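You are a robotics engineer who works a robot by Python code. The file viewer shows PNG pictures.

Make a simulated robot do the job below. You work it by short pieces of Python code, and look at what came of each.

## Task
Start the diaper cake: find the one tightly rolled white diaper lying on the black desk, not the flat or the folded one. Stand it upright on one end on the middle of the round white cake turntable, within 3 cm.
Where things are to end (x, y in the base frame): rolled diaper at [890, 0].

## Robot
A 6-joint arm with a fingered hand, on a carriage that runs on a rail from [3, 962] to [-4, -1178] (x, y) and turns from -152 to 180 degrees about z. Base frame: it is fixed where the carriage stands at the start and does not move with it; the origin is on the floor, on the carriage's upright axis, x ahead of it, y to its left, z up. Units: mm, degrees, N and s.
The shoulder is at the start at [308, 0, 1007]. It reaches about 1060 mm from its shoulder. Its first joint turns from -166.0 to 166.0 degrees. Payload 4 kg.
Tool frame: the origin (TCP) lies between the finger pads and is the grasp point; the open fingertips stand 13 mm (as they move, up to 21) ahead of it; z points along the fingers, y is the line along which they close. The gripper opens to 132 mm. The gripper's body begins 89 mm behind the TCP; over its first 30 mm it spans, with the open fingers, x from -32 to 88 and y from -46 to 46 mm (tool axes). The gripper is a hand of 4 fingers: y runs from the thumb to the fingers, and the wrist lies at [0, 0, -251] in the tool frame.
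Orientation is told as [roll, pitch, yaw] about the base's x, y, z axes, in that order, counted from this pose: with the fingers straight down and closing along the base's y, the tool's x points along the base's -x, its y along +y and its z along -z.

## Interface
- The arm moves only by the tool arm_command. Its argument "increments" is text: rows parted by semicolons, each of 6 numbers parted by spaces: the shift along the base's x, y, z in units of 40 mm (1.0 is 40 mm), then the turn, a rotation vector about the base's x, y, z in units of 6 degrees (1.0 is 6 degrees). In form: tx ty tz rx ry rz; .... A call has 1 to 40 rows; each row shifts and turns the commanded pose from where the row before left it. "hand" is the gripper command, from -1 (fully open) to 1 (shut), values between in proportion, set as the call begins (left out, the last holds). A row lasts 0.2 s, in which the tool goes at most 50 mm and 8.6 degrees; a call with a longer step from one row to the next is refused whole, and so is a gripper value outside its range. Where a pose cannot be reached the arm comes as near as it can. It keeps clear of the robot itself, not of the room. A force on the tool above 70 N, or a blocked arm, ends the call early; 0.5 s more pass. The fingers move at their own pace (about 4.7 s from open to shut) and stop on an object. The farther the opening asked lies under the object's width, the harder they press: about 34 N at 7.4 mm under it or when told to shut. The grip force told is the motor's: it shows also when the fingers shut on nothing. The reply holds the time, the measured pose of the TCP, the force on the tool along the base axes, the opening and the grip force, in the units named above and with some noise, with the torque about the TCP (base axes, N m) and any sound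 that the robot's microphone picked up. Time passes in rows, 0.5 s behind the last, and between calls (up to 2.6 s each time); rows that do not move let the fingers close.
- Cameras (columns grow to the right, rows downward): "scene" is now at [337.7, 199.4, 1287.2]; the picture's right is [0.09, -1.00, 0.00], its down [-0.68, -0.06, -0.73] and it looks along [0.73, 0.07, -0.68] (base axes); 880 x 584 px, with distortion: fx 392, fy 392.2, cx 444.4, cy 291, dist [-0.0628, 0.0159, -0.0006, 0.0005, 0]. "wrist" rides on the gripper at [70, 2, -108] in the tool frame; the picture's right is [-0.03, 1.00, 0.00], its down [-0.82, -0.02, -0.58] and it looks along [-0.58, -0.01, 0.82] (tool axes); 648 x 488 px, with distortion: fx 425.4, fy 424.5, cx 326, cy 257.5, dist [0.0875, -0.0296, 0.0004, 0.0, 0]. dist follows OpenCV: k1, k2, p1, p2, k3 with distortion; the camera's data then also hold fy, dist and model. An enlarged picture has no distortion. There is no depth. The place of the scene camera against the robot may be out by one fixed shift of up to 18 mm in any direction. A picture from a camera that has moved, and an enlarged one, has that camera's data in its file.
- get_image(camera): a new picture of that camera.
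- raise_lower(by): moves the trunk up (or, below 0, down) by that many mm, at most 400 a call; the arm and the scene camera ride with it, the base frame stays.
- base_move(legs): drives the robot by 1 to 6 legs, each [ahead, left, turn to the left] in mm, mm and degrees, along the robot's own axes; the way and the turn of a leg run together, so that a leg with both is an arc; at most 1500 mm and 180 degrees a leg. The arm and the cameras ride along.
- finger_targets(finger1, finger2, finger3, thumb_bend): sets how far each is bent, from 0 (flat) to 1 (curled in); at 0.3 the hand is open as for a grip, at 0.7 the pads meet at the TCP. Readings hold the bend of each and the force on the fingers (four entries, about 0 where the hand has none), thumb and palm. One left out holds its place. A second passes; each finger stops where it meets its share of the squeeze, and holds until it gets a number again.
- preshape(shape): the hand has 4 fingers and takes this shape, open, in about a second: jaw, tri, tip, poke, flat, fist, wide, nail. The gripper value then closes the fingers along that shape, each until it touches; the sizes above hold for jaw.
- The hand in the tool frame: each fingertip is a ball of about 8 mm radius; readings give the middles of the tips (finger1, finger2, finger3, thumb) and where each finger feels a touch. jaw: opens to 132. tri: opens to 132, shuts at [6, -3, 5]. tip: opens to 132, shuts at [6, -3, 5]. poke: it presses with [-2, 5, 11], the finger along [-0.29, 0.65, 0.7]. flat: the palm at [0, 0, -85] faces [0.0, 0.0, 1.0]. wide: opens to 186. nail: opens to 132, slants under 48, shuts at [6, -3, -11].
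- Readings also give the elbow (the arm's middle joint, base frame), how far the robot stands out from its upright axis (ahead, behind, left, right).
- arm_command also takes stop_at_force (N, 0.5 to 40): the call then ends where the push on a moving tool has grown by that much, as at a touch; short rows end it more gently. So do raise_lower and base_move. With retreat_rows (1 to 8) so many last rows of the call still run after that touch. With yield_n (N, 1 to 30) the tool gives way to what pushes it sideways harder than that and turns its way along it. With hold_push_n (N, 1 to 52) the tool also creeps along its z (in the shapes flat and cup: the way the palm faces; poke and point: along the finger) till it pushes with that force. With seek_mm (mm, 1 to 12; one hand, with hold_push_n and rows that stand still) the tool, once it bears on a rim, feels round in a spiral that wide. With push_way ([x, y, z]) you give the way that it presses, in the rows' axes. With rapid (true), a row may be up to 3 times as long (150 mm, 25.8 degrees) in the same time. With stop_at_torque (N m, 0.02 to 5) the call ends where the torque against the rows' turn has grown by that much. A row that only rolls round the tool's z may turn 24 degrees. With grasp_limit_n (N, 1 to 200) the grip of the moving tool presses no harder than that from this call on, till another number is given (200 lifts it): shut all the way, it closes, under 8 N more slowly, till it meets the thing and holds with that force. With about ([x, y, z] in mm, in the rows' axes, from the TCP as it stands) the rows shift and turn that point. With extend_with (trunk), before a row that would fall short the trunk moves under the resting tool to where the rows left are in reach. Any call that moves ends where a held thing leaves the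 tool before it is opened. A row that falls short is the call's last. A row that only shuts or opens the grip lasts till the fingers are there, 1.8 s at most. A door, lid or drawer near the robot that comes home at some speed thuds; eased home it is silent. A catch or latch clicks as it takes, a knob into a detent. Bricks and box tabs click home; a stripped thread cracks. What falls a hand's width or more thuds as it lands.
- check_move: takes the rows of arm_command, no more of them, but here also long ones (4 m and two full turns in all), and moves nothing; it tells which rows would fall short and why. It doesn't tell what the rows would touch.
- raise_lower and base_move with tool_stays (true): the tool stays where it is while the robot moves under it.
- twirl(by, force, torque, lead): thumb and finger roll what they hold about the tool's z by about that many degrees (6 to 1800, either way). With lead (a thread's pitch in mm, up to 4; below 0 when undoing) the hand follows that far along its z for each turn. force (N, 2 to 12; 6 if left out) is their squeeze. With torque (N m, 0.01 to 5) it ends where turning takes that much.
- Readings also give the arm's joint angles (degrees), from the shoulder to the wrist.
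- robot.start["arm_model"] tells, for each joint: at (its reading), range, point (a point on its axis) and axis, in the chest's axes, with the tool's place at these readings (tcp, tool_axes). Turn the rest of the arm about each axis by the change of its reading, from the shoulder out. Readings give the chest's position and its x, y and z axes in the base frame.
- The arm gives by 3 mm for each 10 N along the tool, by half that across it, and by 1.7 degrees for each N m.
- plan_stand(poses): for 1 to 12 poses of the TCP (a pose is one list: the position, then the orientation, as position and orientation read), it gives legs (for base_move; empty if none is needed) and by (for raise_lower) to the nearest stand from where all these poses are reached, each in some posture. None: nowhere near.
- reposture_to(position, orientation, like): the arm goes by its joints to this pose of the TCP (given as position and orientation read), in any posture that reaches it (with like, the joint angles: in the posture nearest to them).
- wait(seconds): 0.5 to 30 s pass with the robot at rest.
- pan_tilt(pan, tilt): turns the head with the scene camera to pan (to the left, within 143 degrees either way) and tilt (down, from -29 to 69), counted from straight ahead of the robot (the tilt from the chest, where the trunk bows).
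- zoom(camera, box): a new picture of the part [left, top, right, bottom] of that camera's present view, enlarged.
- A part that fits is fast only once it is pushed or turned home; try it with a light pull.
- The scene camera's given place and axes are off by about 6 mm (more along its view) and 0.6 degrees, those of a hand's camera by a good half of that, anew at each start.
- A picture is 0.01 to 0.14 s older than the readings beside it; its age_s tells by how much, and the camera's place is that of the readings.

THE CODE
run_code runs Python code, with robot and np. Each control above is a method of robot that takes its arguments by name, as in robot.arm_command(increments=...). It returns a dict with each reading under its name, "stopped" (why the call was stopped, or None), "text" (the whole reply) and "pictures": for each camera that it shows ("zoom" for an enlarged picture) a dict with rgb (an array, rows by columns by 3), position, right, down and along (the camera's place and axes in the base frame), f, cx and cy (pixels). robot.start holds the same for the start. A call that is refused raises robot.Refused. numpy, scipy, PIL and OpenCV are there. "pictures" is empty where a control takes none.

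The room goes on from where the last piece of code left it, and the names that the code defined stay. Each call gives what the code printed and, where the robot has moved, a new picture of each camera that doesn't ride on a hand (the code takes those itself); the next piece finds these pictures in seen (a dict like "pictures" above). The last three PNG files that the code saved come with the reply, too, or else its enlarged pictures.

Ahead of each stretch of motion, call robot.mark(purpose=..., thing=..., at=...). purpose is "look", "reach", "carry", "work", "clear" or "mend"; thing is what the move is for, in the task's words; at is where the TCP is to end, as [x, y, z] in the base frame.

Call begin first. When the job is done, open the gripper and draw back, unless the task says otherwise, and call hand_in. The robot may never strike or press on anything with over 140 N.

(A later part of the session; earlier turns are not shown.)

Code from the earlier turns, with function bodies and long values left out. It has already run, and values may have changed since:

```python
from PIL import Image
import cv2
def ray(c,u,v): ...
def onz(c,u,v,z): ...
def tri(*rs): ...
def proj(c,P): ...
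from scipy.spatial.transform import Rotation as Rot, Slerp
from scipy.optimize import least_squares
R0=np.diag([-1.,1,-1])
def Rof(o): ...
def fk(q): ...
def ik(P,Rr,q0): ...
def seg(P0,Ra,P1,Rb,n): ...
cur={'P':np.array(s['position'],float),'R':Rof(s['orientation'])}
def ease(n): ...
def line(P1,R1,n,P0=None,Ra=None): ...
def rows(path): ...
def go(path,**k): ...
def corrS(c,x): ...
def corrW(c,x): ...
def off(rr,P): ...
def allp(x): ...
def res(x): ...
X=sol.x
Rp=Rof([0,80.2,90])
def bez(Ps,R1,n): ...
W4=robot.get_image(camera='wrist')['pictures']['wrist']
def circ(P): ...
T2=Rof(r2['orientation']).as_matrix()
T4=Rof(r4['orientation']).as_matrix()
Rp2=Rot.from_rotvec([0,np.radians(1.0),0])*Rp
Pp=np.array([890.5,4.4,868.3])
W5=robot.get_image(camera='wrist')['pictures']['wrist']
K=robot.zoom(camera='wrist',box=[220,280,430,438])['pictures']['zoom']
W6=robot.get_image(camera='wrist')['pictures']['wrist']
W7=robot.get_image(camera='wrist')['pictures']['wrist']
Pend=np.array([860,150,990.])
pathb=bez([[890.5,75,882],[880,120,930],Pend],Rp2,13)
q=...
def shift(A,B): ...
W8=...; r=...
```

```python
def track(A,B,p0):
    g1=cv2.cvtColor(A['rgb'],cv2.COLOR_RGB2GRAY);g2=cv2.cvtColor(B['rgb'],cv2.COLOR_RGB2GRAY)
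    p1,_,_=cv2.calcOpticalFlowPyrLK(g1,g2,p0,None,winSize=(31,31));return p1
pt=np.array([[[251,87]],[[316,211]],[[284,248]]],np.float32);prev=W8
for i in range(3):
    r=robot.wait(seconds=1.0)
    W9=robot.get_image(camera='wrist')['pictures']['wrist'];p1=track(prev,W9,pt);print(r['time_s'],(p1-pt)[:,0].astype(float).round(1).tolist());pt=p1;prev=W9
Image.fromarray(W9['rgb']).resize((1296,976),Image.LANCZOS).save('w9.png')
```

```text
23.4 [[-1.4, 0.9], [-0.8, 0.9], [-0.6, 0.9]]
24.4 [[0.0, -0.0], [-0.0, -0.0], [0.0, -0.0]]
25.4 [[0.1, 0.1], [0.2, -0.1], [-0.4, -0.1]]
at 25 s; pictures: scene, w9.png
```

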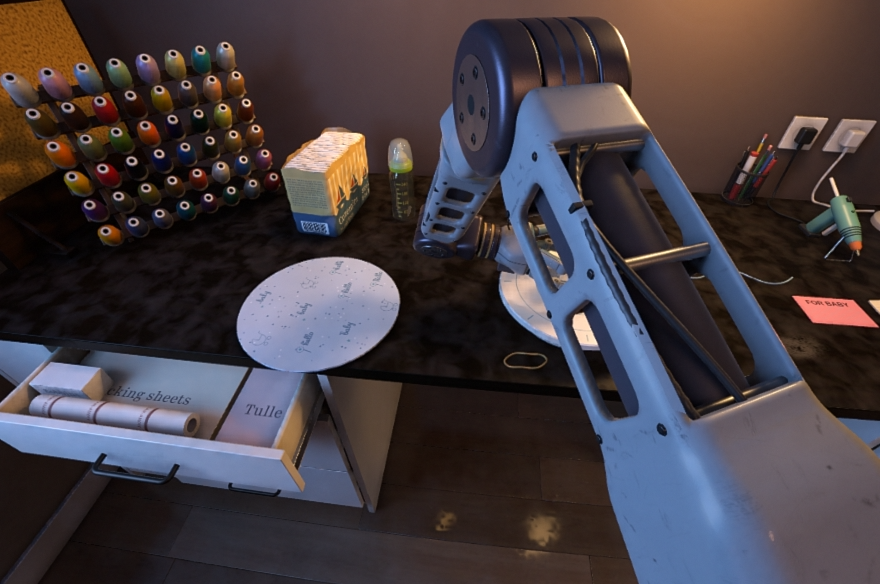

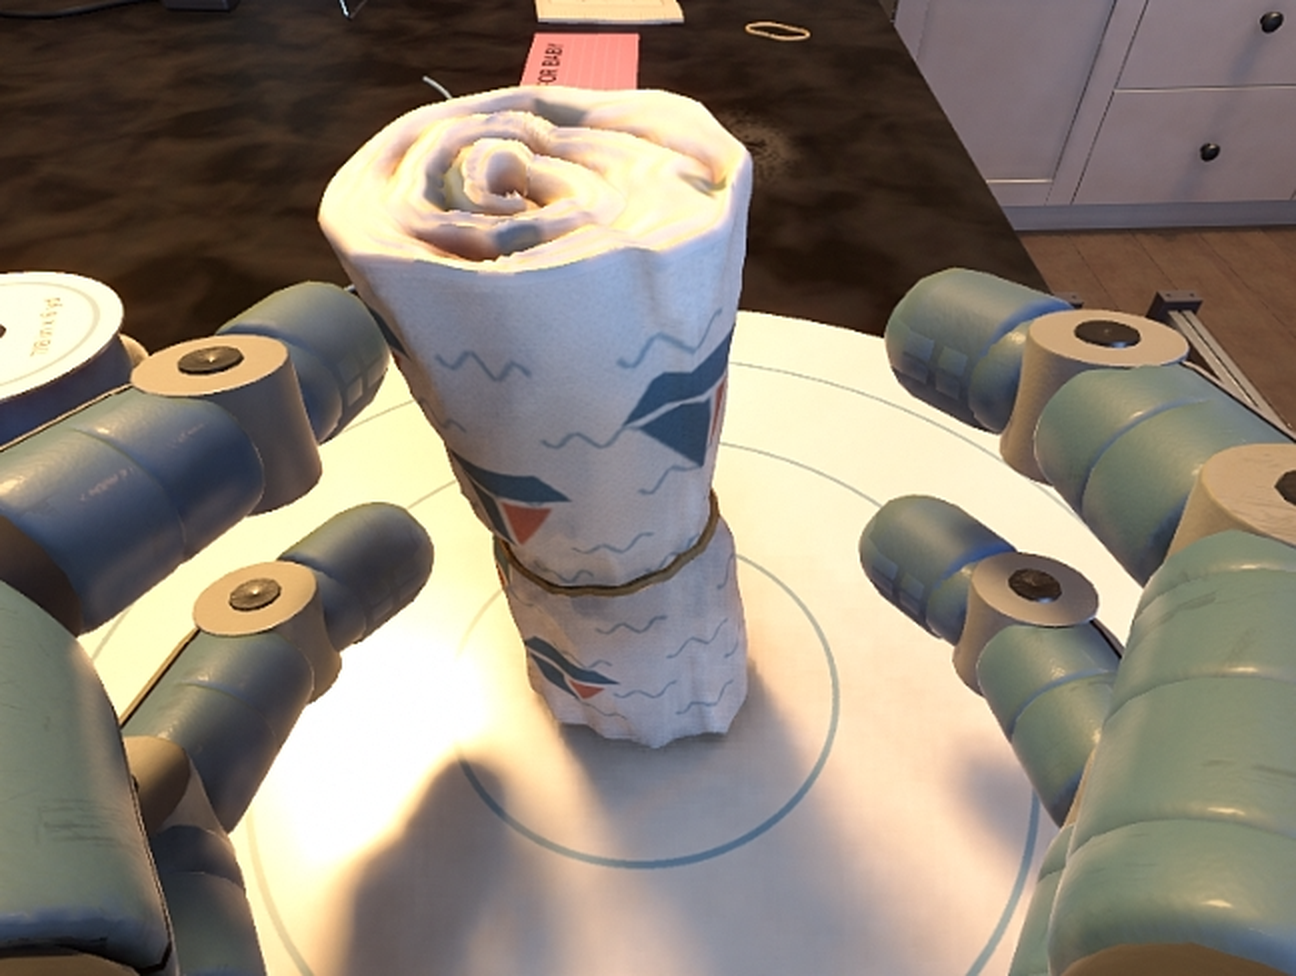

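```python
L=robot.zoom(camera='wrist',box=[120,110,280,230])['pictures']['zoom']
Image.fromarray(L['rgb']).resize((1296,976),Image.LANCZOS).save('l.png')
C9=corrW(W9,X)
for nm,l,rr,zs in (('top',(318,212),(753,158),(912,914,916,918)),('band',(496,535),(719,505),(862,865,868)),('bottom',(528,680),(748,675),(812,815))):
    for z in zs:
        A=onz(C9,l[0]/2,l[1]/2,z-2);B=onz(C9,rr[0]/2,rr[1]/2,z+2);print(nm,z,((A+B)/2).round(1).tolist(),np.linalg.norm(A-B).round(1))
Rt=Rof(r['orientation']).as_matrix()@R0
print([(np.array(r['position'])+Rt@t).round(1).tolist() for t in r['fingertips']])
```

```text
top 912 [901.1, 5.5, 912.0] 48.4
top 914 [900.6, 10.0, 914.0] 46.1
top 916 [900.0, 14.5, 916.0] 43.9
top 918 [899.5, 19.0, 918.0] 41.6
band 862 [895.4, 8.5, 862.0] 34.2
band 865 [895.2, 11.4, 865.0] 33.1
band 868 [895.0, 14.4, 868.0] 32.0
bottom 812 [891.9, 2.9, 812.0] 43.7
bottom 815 [891.8, 4.9, 815.0] 42.8
[[846.7, -3.8, 887.6], [846.8, 2.0, 852.3], [933.0, 0.9, 851.4], [932.9, -3.7, 885.8]]
at 25 s; pictures: l.png
```

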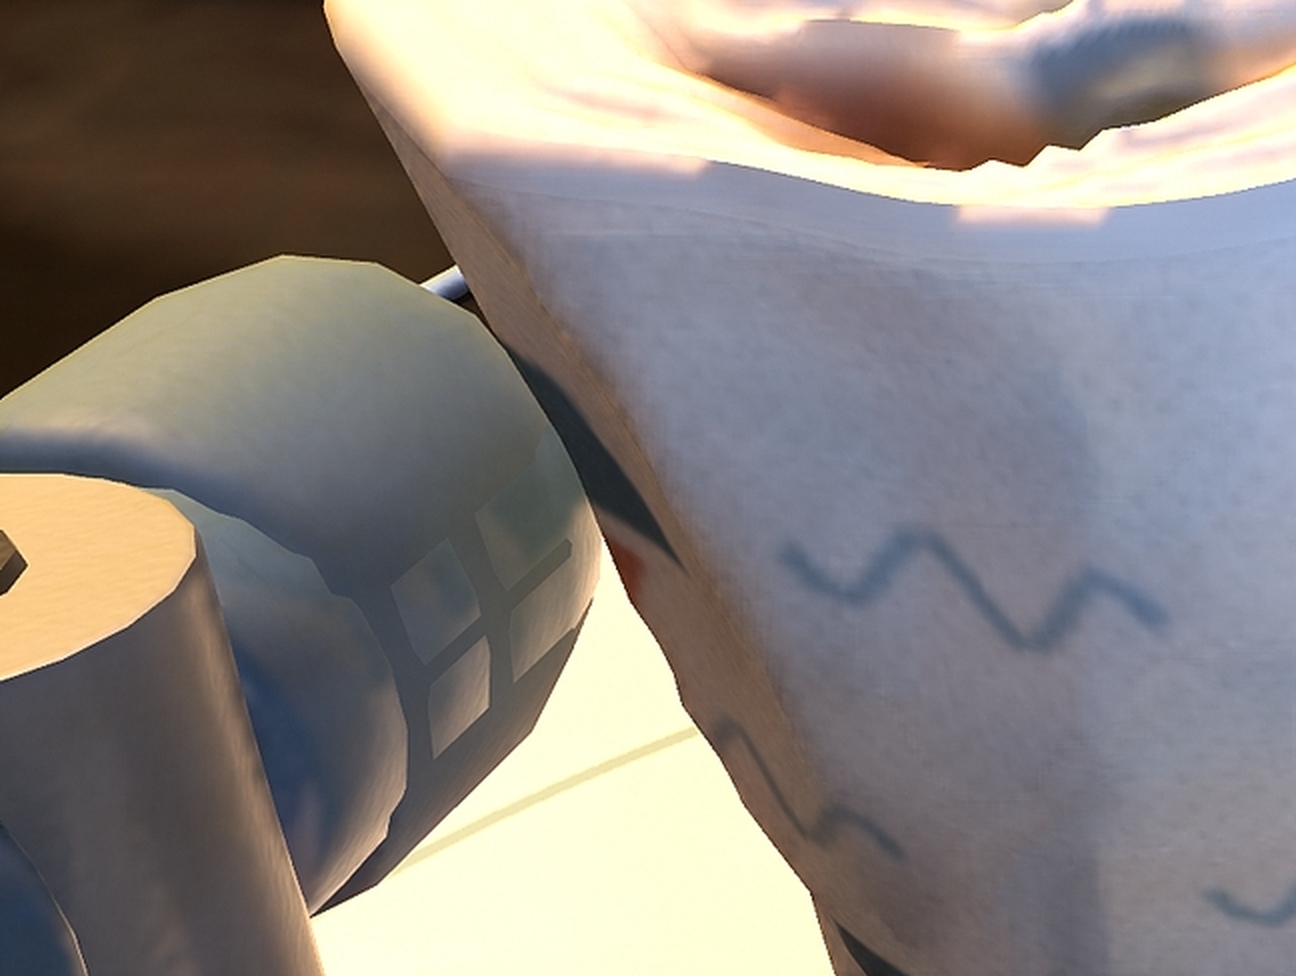

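```python
r=go([(Pp,Rp2)],hand=-0.3)
for i in range(2):
    if i: r=robot.wait(seconds=1.0)
    W10=robot.get_image(camera='wrist')['pictures']['wrist'];p1=track(prev,W10,pt);print(r['time_s'],(p1-pt)[:,0].astype(float).round(1).tolist());pt=p1;prev=W10
Image.fromarray(W10['rgb']).resize((1296,976),Image.LANCZOS).save('w10.png')
```

```text
time_s: 26.2
position: [889.8, 4.0, 870.3]
orientation: [6.2, 80.1, 96.1]
force: [0.4, 0.6, -0.3]
mean force: [0.03, 0.2, -0.08]
moment: [0.0, 0.05, 0.05]
opening: 84.6
grip_force: 0.0
shape: jaw
bend: [0.44, 0.44, 0.44, 0.45]
finger forces: [0.1, 0.0, 0.0, 0.1, 0.0, 0.0]
fingertips: [[18.4, 51.3, 6.5], [-18.0, 49.9, 5.4], [-18.1, -51.0, 6.3], [17.9, -50.8, 4.9]]
joint angles: [-23.4, 58.5, 0.0, 85.8, -65.1, 95.2, -123.6]
elbow: [659.3, 150.4, 1193.1]
joints allow a turn about the tool's z of: [290.0, -40.0]
trunk travel left (down, up): [-322.0, 307.0]
robot x, y, heading: [1.5, -1.9, -0.0]
stands out: [965.0, 300.0, 1192.0, 1409.0]
chest position: [308.4, 0.2, 1005.9]
chest axes: [[1.0, 0.0, 0.0], [0.0, 1.0, 0.0], [0.0, 0.0, 1.0]]
head pan, tilt: [5.4, 43.1]
26.2 [[-1.9, 1.6], [-1.2, 1.3], [-2.0, 1.3]]
27.2 [[-7.1, 2.9], [-5.1, 2.8], [-3.5, 2.9]]
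at 27 s; pictures: scene, w10.png
```

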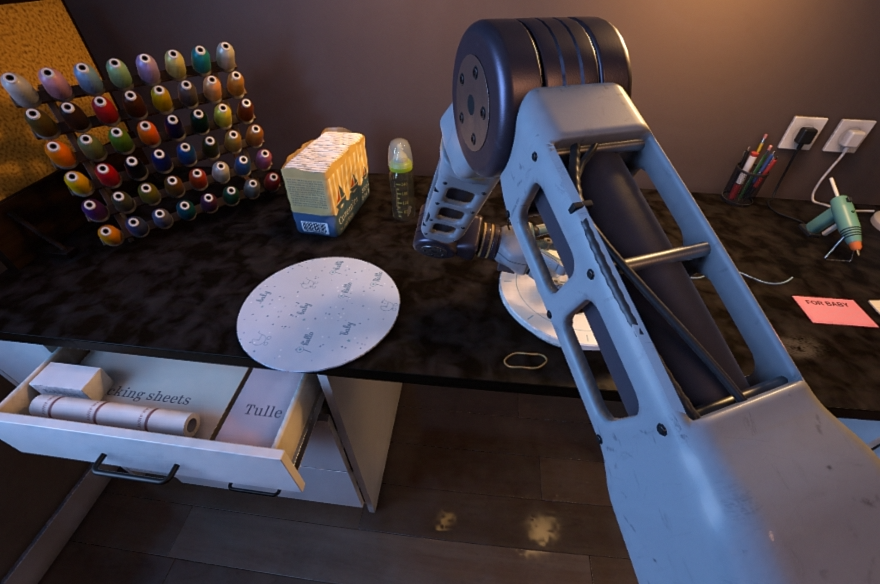

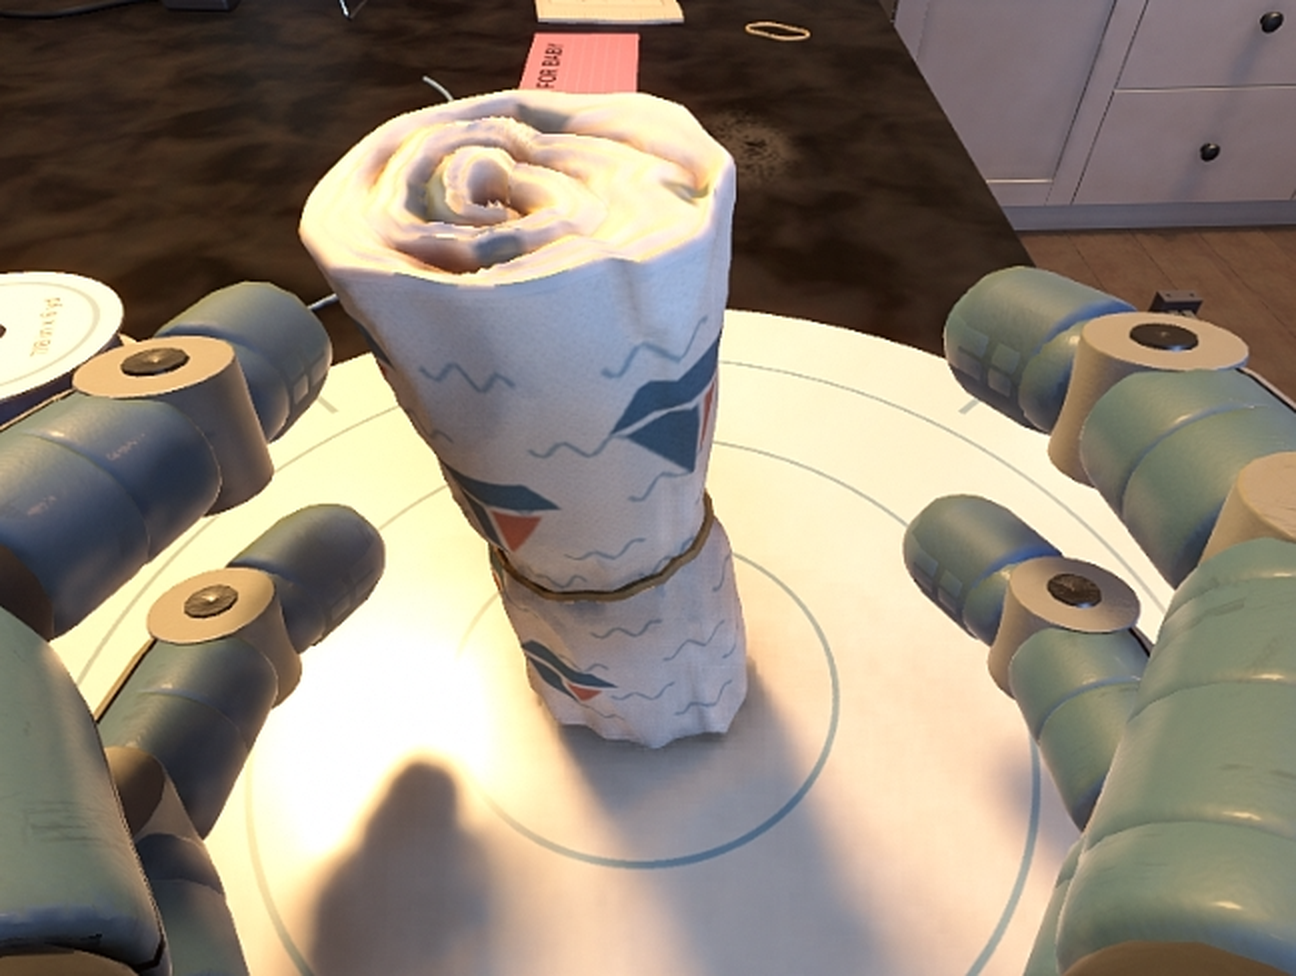

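```python
K2=robot.zoom(camera='wrist',box=[220,280,430,438])['pictures']['zoom']
Image.fromarray(K2['rgb']).resize((1296,976),Image.LANCZOS).save('k2.png')
ims=[cv2.resize(w_['rgb'][270:400,240:390],None,fx=4,fy=4,interpolation=cv2.INTER_CUBIC) for w_ in (W4,W5,W6,W7,W9,W10)]
Image.fromarray(np.vstack([np.hstack(ims[:3]),np.hstack(ims[3:])])).save('m.png')
H2=robot.zoom(camera='scene',box=[510,220,630,300])['pictures']['zoom']
Image.fromarray(H2['rgb']).save('h2.png')
```

```text
at 27 s; pictures: k2.png, m.png, h2.png
```

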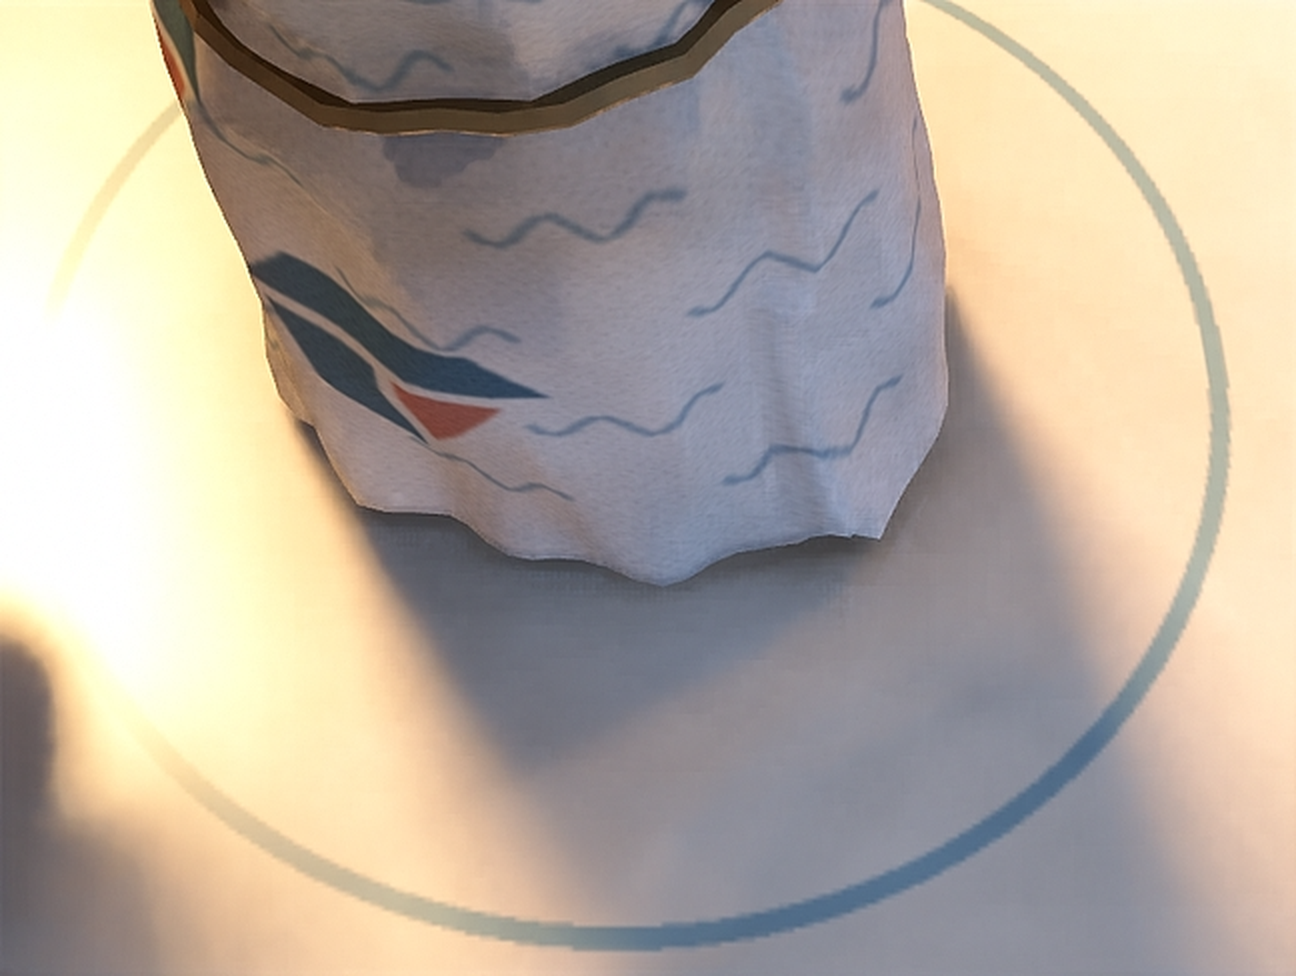

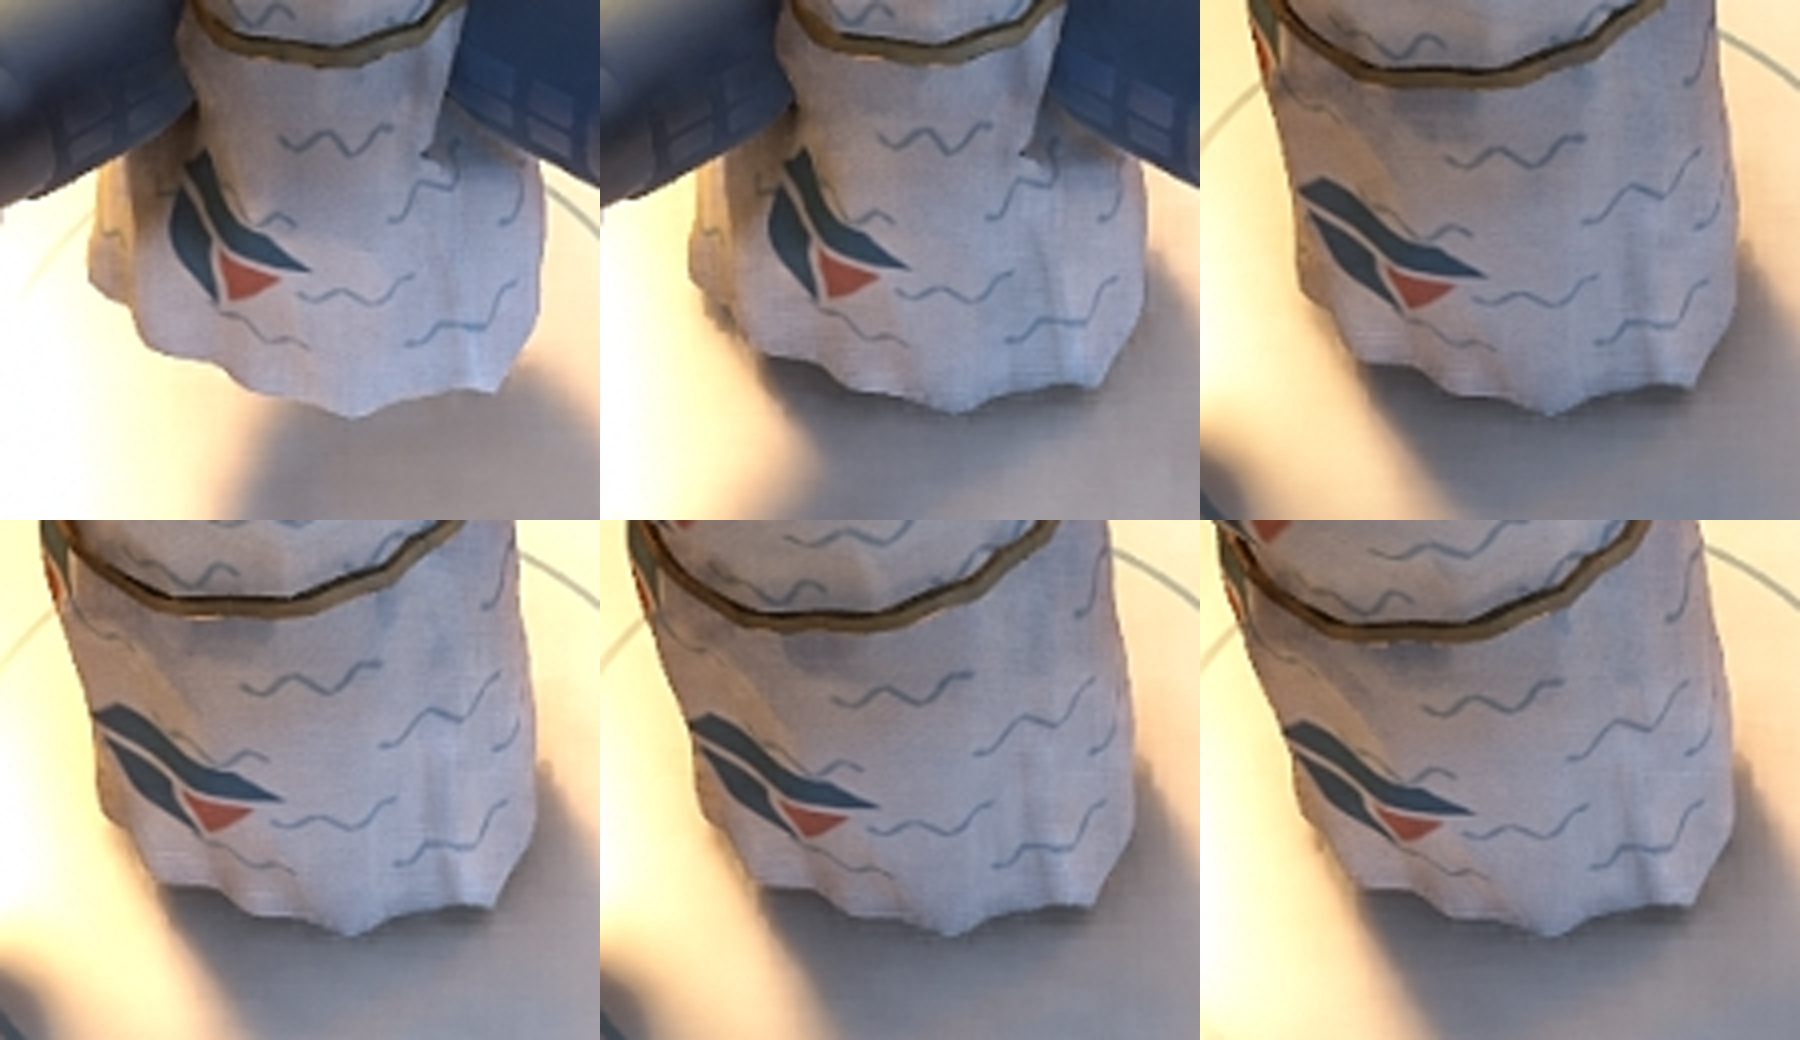

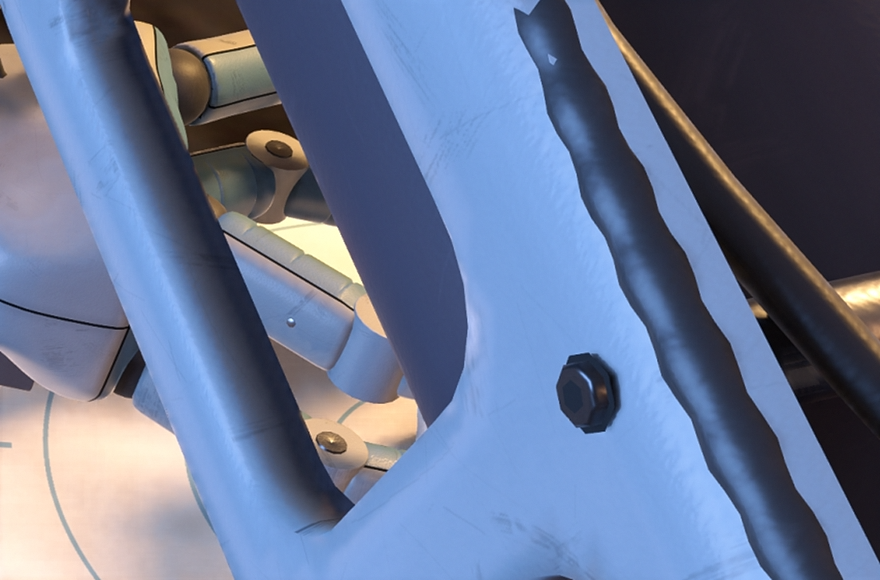

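```python
for i in range(3):
    r=robot.wait(seconds=0.6)
    W11=robot.get_image(camera='wrist')['pictures']['wrist'];p1=track(prev,W11,pt);print(r['time_s'],W11['age_s'],(p1-pt)[:,0].astype(float).round(1).tolist());pt=p1;prev=W11
Image.fromarray(W11['rgb']).resize((1296,976),Image.LANCZOS).save('w11.png')
K3=robot.zoom(camera='wrist',box=[220,280,430,438])['pictures']['zoom']
Image.fromarray(K3['rgb']).resize((1296,976),Image.LANCZOS).save('k3.png')
```

```text
27.8 0.027 [[-6.3, 2.9], [-4.5, 2.3], [-4.4, 2.5]]
28.4 0.024 [[-8.0, 3.2], [-6.1, 3.1], [-3.2, 3.2]]
29.0 0.021 [[0.0, -0.0], [0.0, -0.1], [-0.0, -0.0]]
at 29 s; pictures: scene, w11.png, k3.png
```

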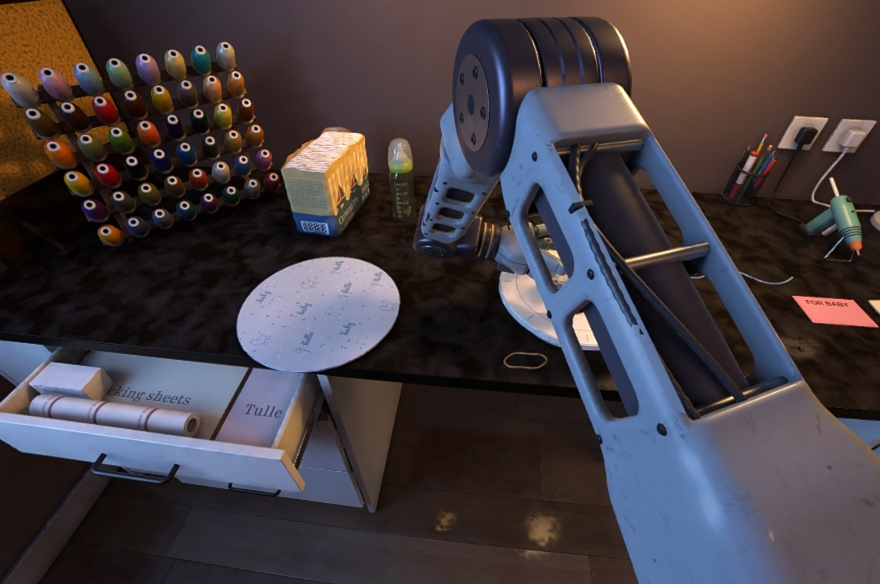

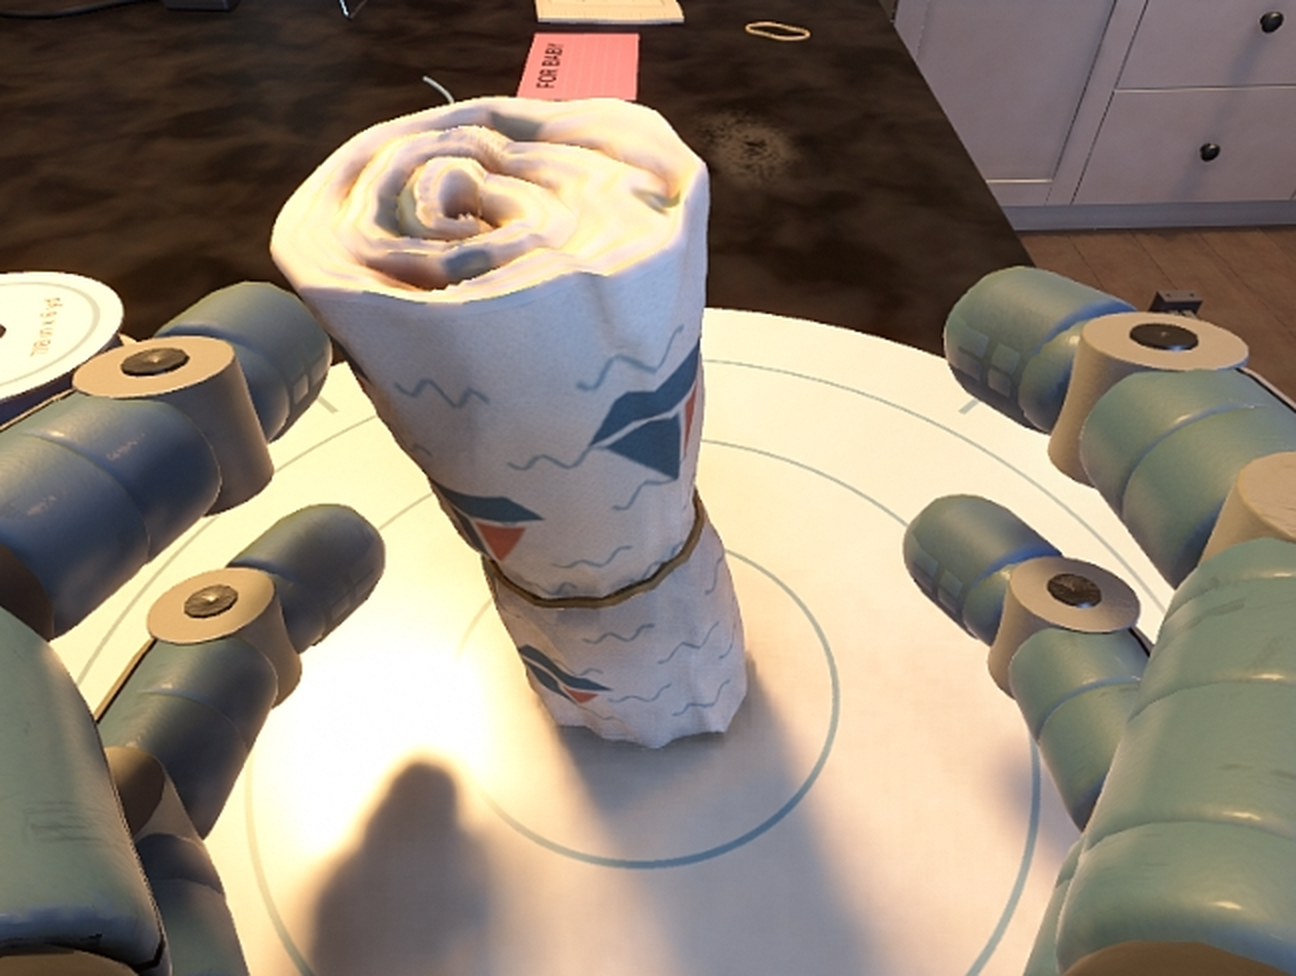

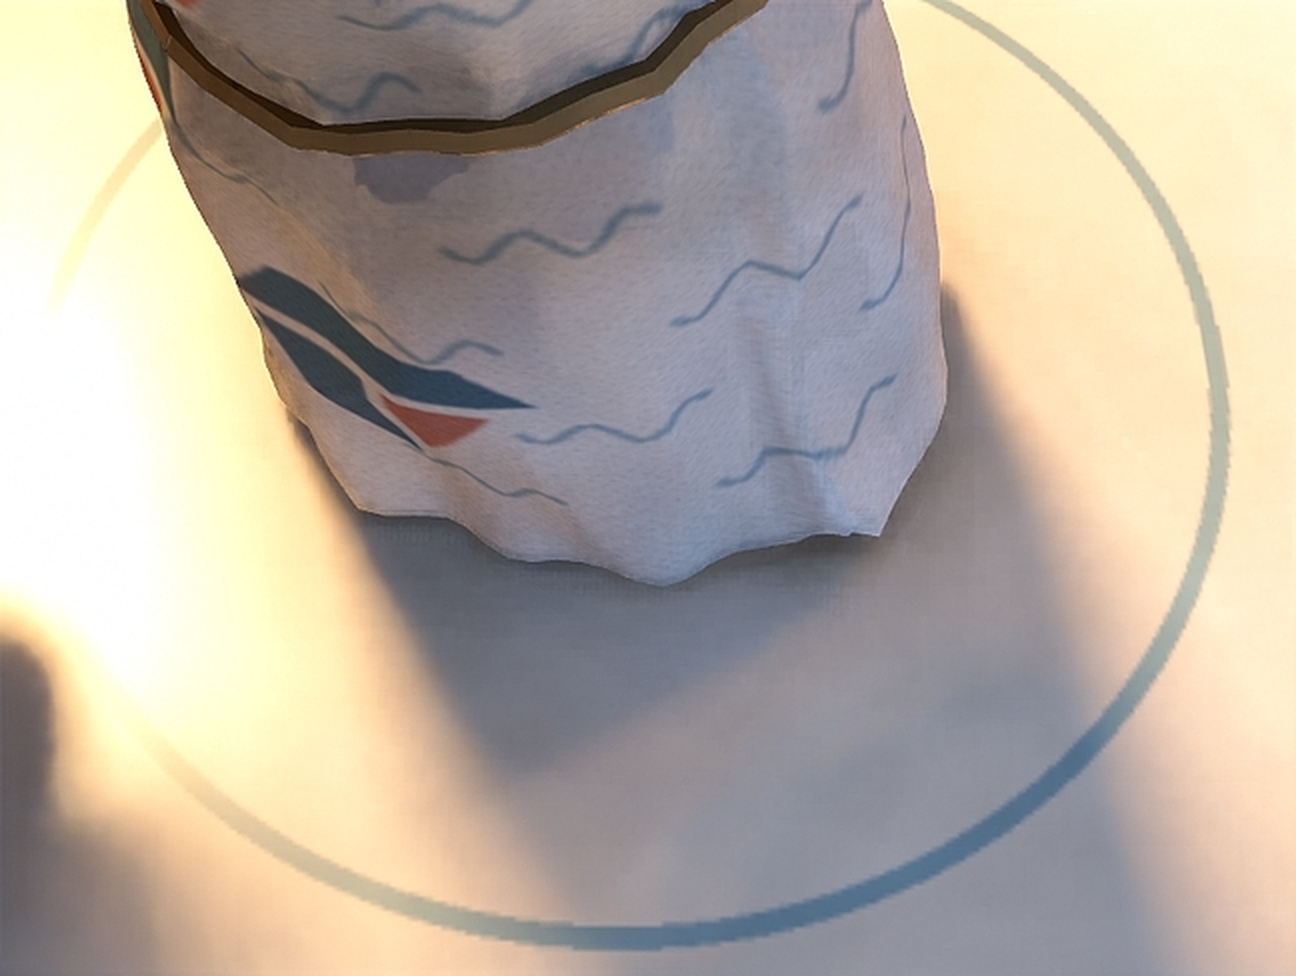

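```python
M=np.array([[940.1,236.7,789.8],[953.3,234.6,786.2],[898.7,216,789.6],[911.6,213.1,787.2],[892.9,231.2,784.5],[884.6,217.6,789.4],[865.3,212.3,786.6],[961.5,251.4,789.5],[954.9,262.7,788]])
top0=np.array([871.2,203.3,770]);bot0=np.array([965.1,249.6,770])
def pose(obs):
    Rn=Rot.from_matrix(T4@T2.T)
    def f(x):
        Q=(Rot.from_rotvec(x[:3])*Rn).apply(M-bot0)+x[3:]
        return np.concatenate([off(ray(corrW(c_,X),u/2,v/2),Q[i]) for i,(c_,u,v) in enumerate(obs)])
    so=least_squares(f,[0,0,0,890,0,812]);ax=(Rot.from_rotvec(so.x[:3])*Rn).apply(top0-bot0)
    print('foot',so.x[3:].round(1).tolist(),'axis',ax.round(1).tolist(),'lean x,y',np.degrees(np.arctan2(ax[:2],ax[2])).round(1),'twist',round(np.degrees(so.x[2]),1),'res',np.linalg.norm(so.fun.reshape(-1,3),axis=1).round(1))
pose([(K,602,359),(K,477,404),(W5,617,458),(W5,567,502),(W5,731,432),(W5,681,384),(W5,738,198),(K,670,582),(K,890,541)])
pose([(W6,620,678),(W6,584,695),(W6,585,482),(W6,535,529),(W6,717,455),(W6,642,404),(W6,668,222),(W6,655,748),(W6,728,734)])
pose([(W9,616,683),(W9,579,699),(W9,571,499),(W9,527,545),(W9,702,467),(W9,622,424),(W9,630,250),(W9,655,748),(W9,726,734)])
pose([(K2,549,397),(K2,438,440),(W10,559,509),(W10,516,553),(W10,693,474),(W10,608,435),(W10,610,260),(K2,668,586),(K2,880,539)])
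pose([(K3,534,407),(K3,432,447),(W11,543,519),(W11,503,563),(W11,678,479),(W11,587,449),(W11,580,272),(K3,666,586),(K3,878,537)])
L=robot.zoom(camera='wrist',box=[100,110,260,230])['pictures']['zoom']
Image.fromarray(L['rgb']).resize((1296,976),Image.LANCZOS).save('l.png')
```

```text
foot [891.9, -1.6, 809.0] axis [0.8, 0.7, 104.7] lean x,y [0.4 0.4] twist 2.6 res [0.7 0.6 0.6 0.7 1.9 0.8 1.6 0.2 0.2]
foot [891.7, -0.9, 811.7] axis [6.2, 7.9, 104.2] lean x,y [3.4 4.3] twist 0.8 res [0.5 0.  0.2 0.4 0.2 0.  0.1 0.1 0.3]
foot [892.0, -2.1, 809.6] axis [9.1, 9.8, 103.8] lean x,y [5.  5.4] twist 1.5 res [0.4 0.5 0.2 0.8 0.2 0.1 0.5 0.  0.3]
foot [891.5, -1.9, 810.1] axis [11.4, 11.8, 103.4] lean x,y [6.3 6.5] twist 1.4 res [0.2 0.1 0.2 0.4 0.2 0.1 0.4 0.1 0.2]
foot [891.7, -1.8, 810.8] axis [14.0, 13.9, 102.8] lean x,y [7.8 7.7] twist 1.7 res [0.2 0.1 0.2 0.5 0.2 0.3 0.4 0.1 0.2]
at 29 s; pictures: l.png
```

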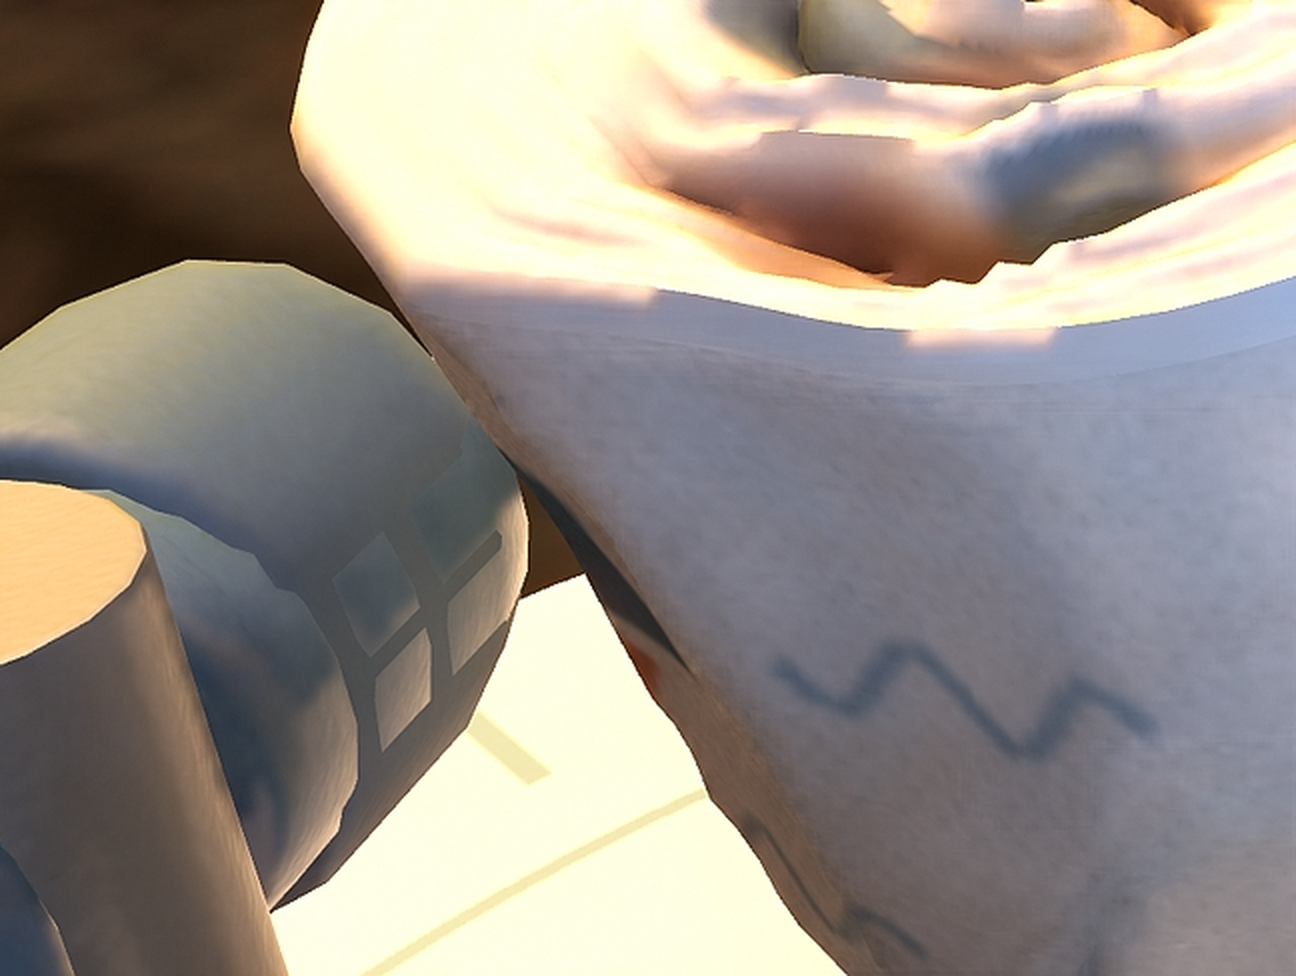

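```python
foot=np.array([891.7,-1.5,811.])
def leanR(ax,ay):
    v=np.array([np.tan(np.radians(ax)),np.tan(np.radians(ay)),1]);v/=np.linalg.norm(v)
    k=np.cross([0,0,1],v);return Rot.from_rotvec(k/np.linalg.norm(k)*np.arccos(v[2]))
Lr=leanR(8.5,8.3)
Pm=foot+Lr.apply([0.3,7.0,59.0]);Rm=Lr*Rp
print(Pm,robot.check_move(increments=rows(line(Pm,Rm,5)))['text'])
print('lowest of hand',min((Pm+Rm.as_matrix()@R0@np.array(c_))[2] for c_ in [(-35,-46,-138),(-35,46,-138),(-30,-75,-45),(-30,75,-45)]))
robot.mark(purpose='mend',thing='rolled diaper',at=Pm.tolist())
r=go(line(Pm,Rm,5)+[(Pm,Rm)]*3,hand=0.5);r12=r
W12=robot.get_image(camera='wrist')['pictures']['wrist']
Image.fromarray(W12['rgb']).resize((1296,976),Image.LANCZOS).save('w12.png')
```

```text
[900.55423272  13.85007851 867.71038399] every row is in reach
fingertips at the last pose, as now bent (base frame): [[852.0, 8.0, 893.0], [847.0, 10.0, 858.0], [947.0, 8.0, 843.0], [953.0, 8.0, 878.0]]
lowest of hand 828.236520600619
time_s: 31.1
position: [899.7, 14.8, 868.3]
orientation: [80.5, 81.4, 169.6]
force: [-0.3, 0.1, -0.1]
mean force: [-0.08, -0.02, 0.12]
moment: [0.0, -0.03, 0.01]
opening: 29.0
grip_force: 1.9
shape: jaw
bend: [0.63, 0.63, 0.62, 0.6]
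finger forces: [0.0, 0.1, 0.1, 0.1, 0.1, 0.1]
fingertips: [[18.1, 19.3, 5.1], [-17.9, 20.3, 5.2], [-18.0, -21.2, 5.3], [18.0, -23.5, 5.1]]
joint angles: [-24.1, 64.2, 0.0, 79.7, -68.5, 103.3, -131.7]
elbow: [673.5, 159.8, 1153.9]
joints allow a turn about the tool's z of: [300.0, -40.0]
trunk travel left (down, up): [-322.0, 307.0]
robot x, y, heading: [1.5, -1.9, -0.0]
stands out: [967.0, 300.0, 1192.0, 1409.0]
chest position: [308.4, 0.2, 1005.9]
chest axes: [[1.0, 0.0, 0.0], [0.0, 1.0, 0.0], [0.0, 0.0, 1.0]]
head pan, tilt: [5.4, 43.1]
at 31 s; pictures: scene, w12.png
```

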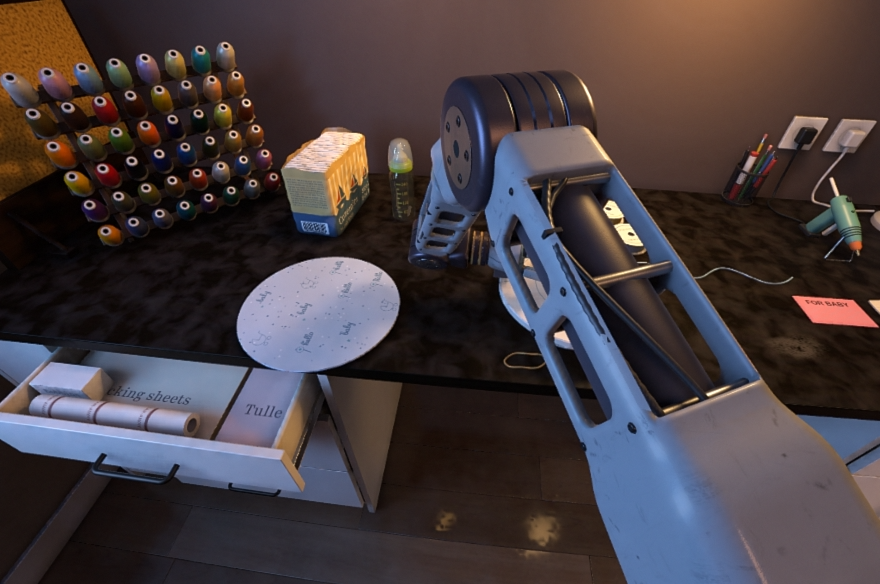

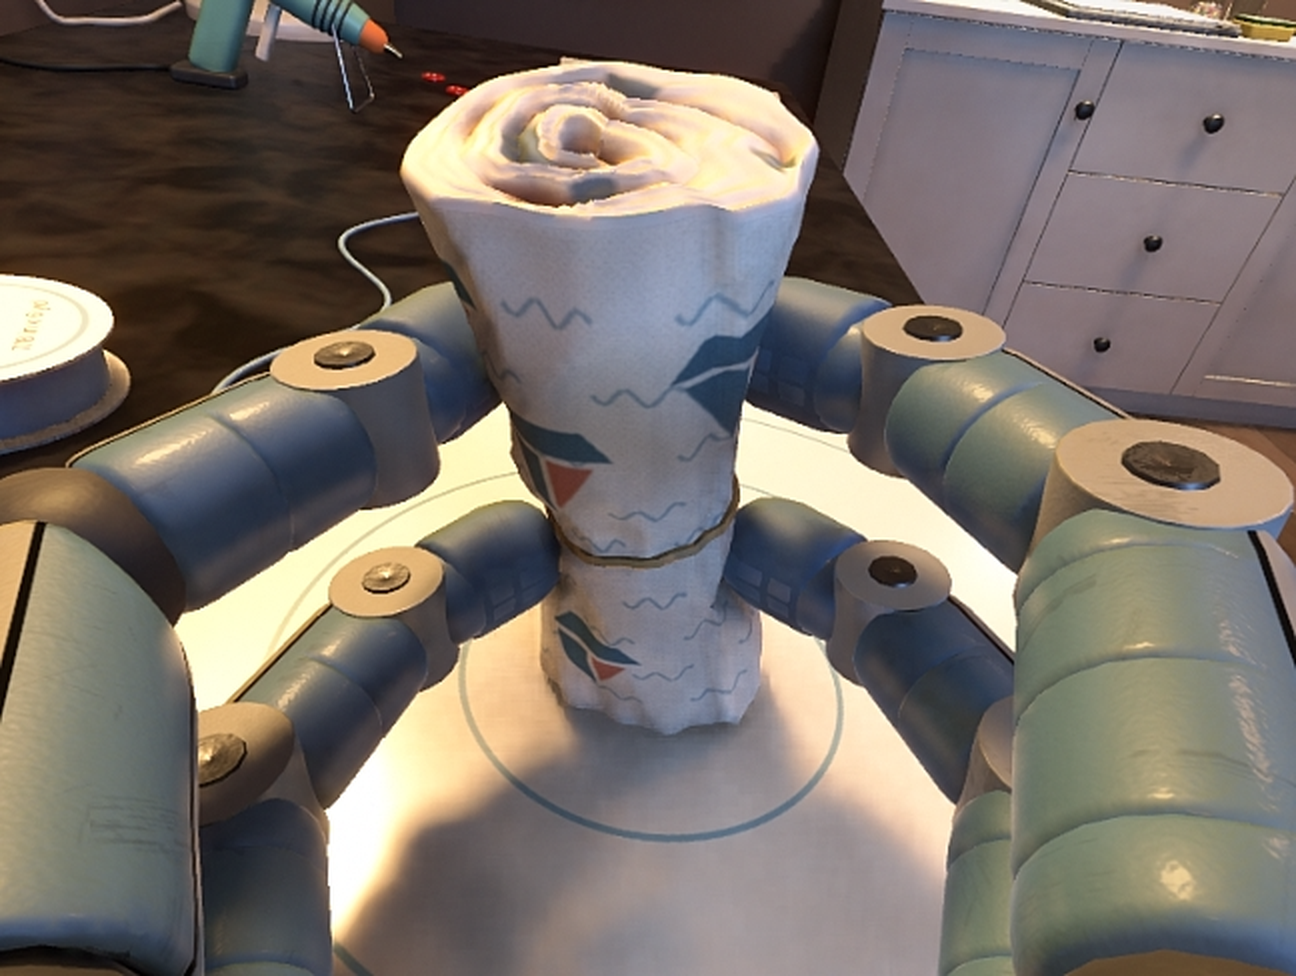

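```python
pose([(W12,640,664),(W12,603,681),(W12,613,463),(W12,564,508),(W12,733,433),(W12,670,384),(W12,712,205),(W12,670,735),(W12,741,722)])
K4=robot.zoom(camera='wrist',box=[220,280,430,438])['pictures']['zoom']
Image.fromarray(K4['rgb']).resize((1296,976),Image.LANCZOS).save('k4.png')
```

```text
foot [890.1, -0.9, 811.1] axis [18.8, 20.0, 101.0] lean x,y [10.5 11.2] twist 1.7 res [0.3 0.3 0.3 0.3 1.  0.4 1.  0.1 0.3]
at 31 s; pictures: k4.png
```

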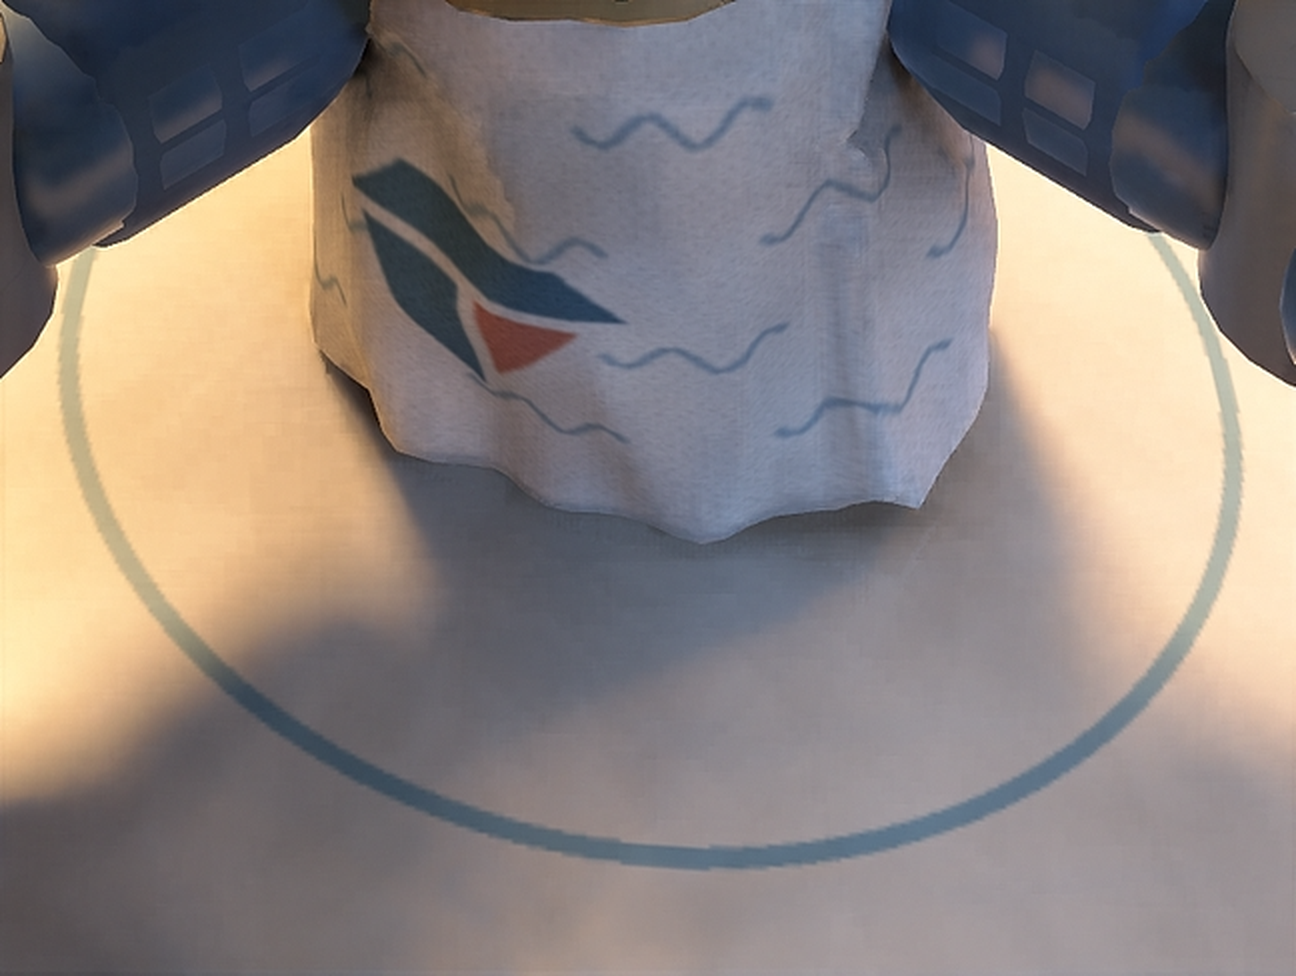

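```python
foot=np.array([890.3,-1.0,811.])
D=leanR(-3.0,-3.4)*leanR(10.5,11.2).inv()
def about(D,piv,n,dz=0):
    return [(piv+Rot.from_rotvec(D.as_rotvec()*u).apply(cur['P']-piv)+np.array([0,0,dz*u]),Rot.from_rotvec(D.as_rotvec()*u)*cur['R']) for u in ease(n)]
pa_=about(D,foot,9,-0.5)
robot.mark(purpose='mend',thing='rolled diaper',at=pa_[-1][0].tolist())
r=go(pa_+[pa_[-1]]*3);r13=r
W13=robot.get_image(camera='wrist')['pictures']['wrist']
Image.fromarray(W13['rgb']).resize((1296,976),Image.LANCZOS).save('w13.png')
K5=robot.zoom(camera='wrist',box=[220,280,430,438])['pictures']['zoom']
Image.fromarray(K5['rgb']).resize((1296,976),Image.LANCZOS).save('k5.png')
```

```text
time_s: 33.8
position: [885.5, -1.5, 870.9]
orientation: [-17.1, 73.1, 73.4]
force: [0.1, -0.3, 0.1]
mean force: [0.45, 0.29, 1.02]
moment: [0.02, 0.03, 0.01]
opening: 30.0
grip_force: 0.8
shape: jaw
bend: [0.61, 0.61, 0.61, 0.6]
finger forces: [0.1, 0.1, 0.0, 0.0, 0.1, 0.0]
fingertips: [[18.1, 21.7, 4.6], [-18.0, 24.0, 4.7], [-17.8, -22.8, 5.8], [18.5, -25.5, 6.0]]
joint angles: [-22.8, 54.4, 0.0, 89.8, -63.3, 88.9, -117.9]
elbow: [644.7, 145.6, 1218.9]
joints allow a turn about the tool's z of: [290.0, -50.0]
trunk travel left (down, up): [-322.0, 307.0]
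robot x, y, heading: [1.5, -1.9, -0.0]
stands out: [947.0, 300.0, 1192.0, 1409.0]
chest position: [308.4, 0.2, 1005.9]
chest axes: [[1.0, 0.0, 0.0], [0.0, 1.0, 0.0], [0.0, 0.0, 1.0]]
head pan, tilt: [5.4, 43.1]
at 34 s; pictures: scene, w13.png, k5.png
```

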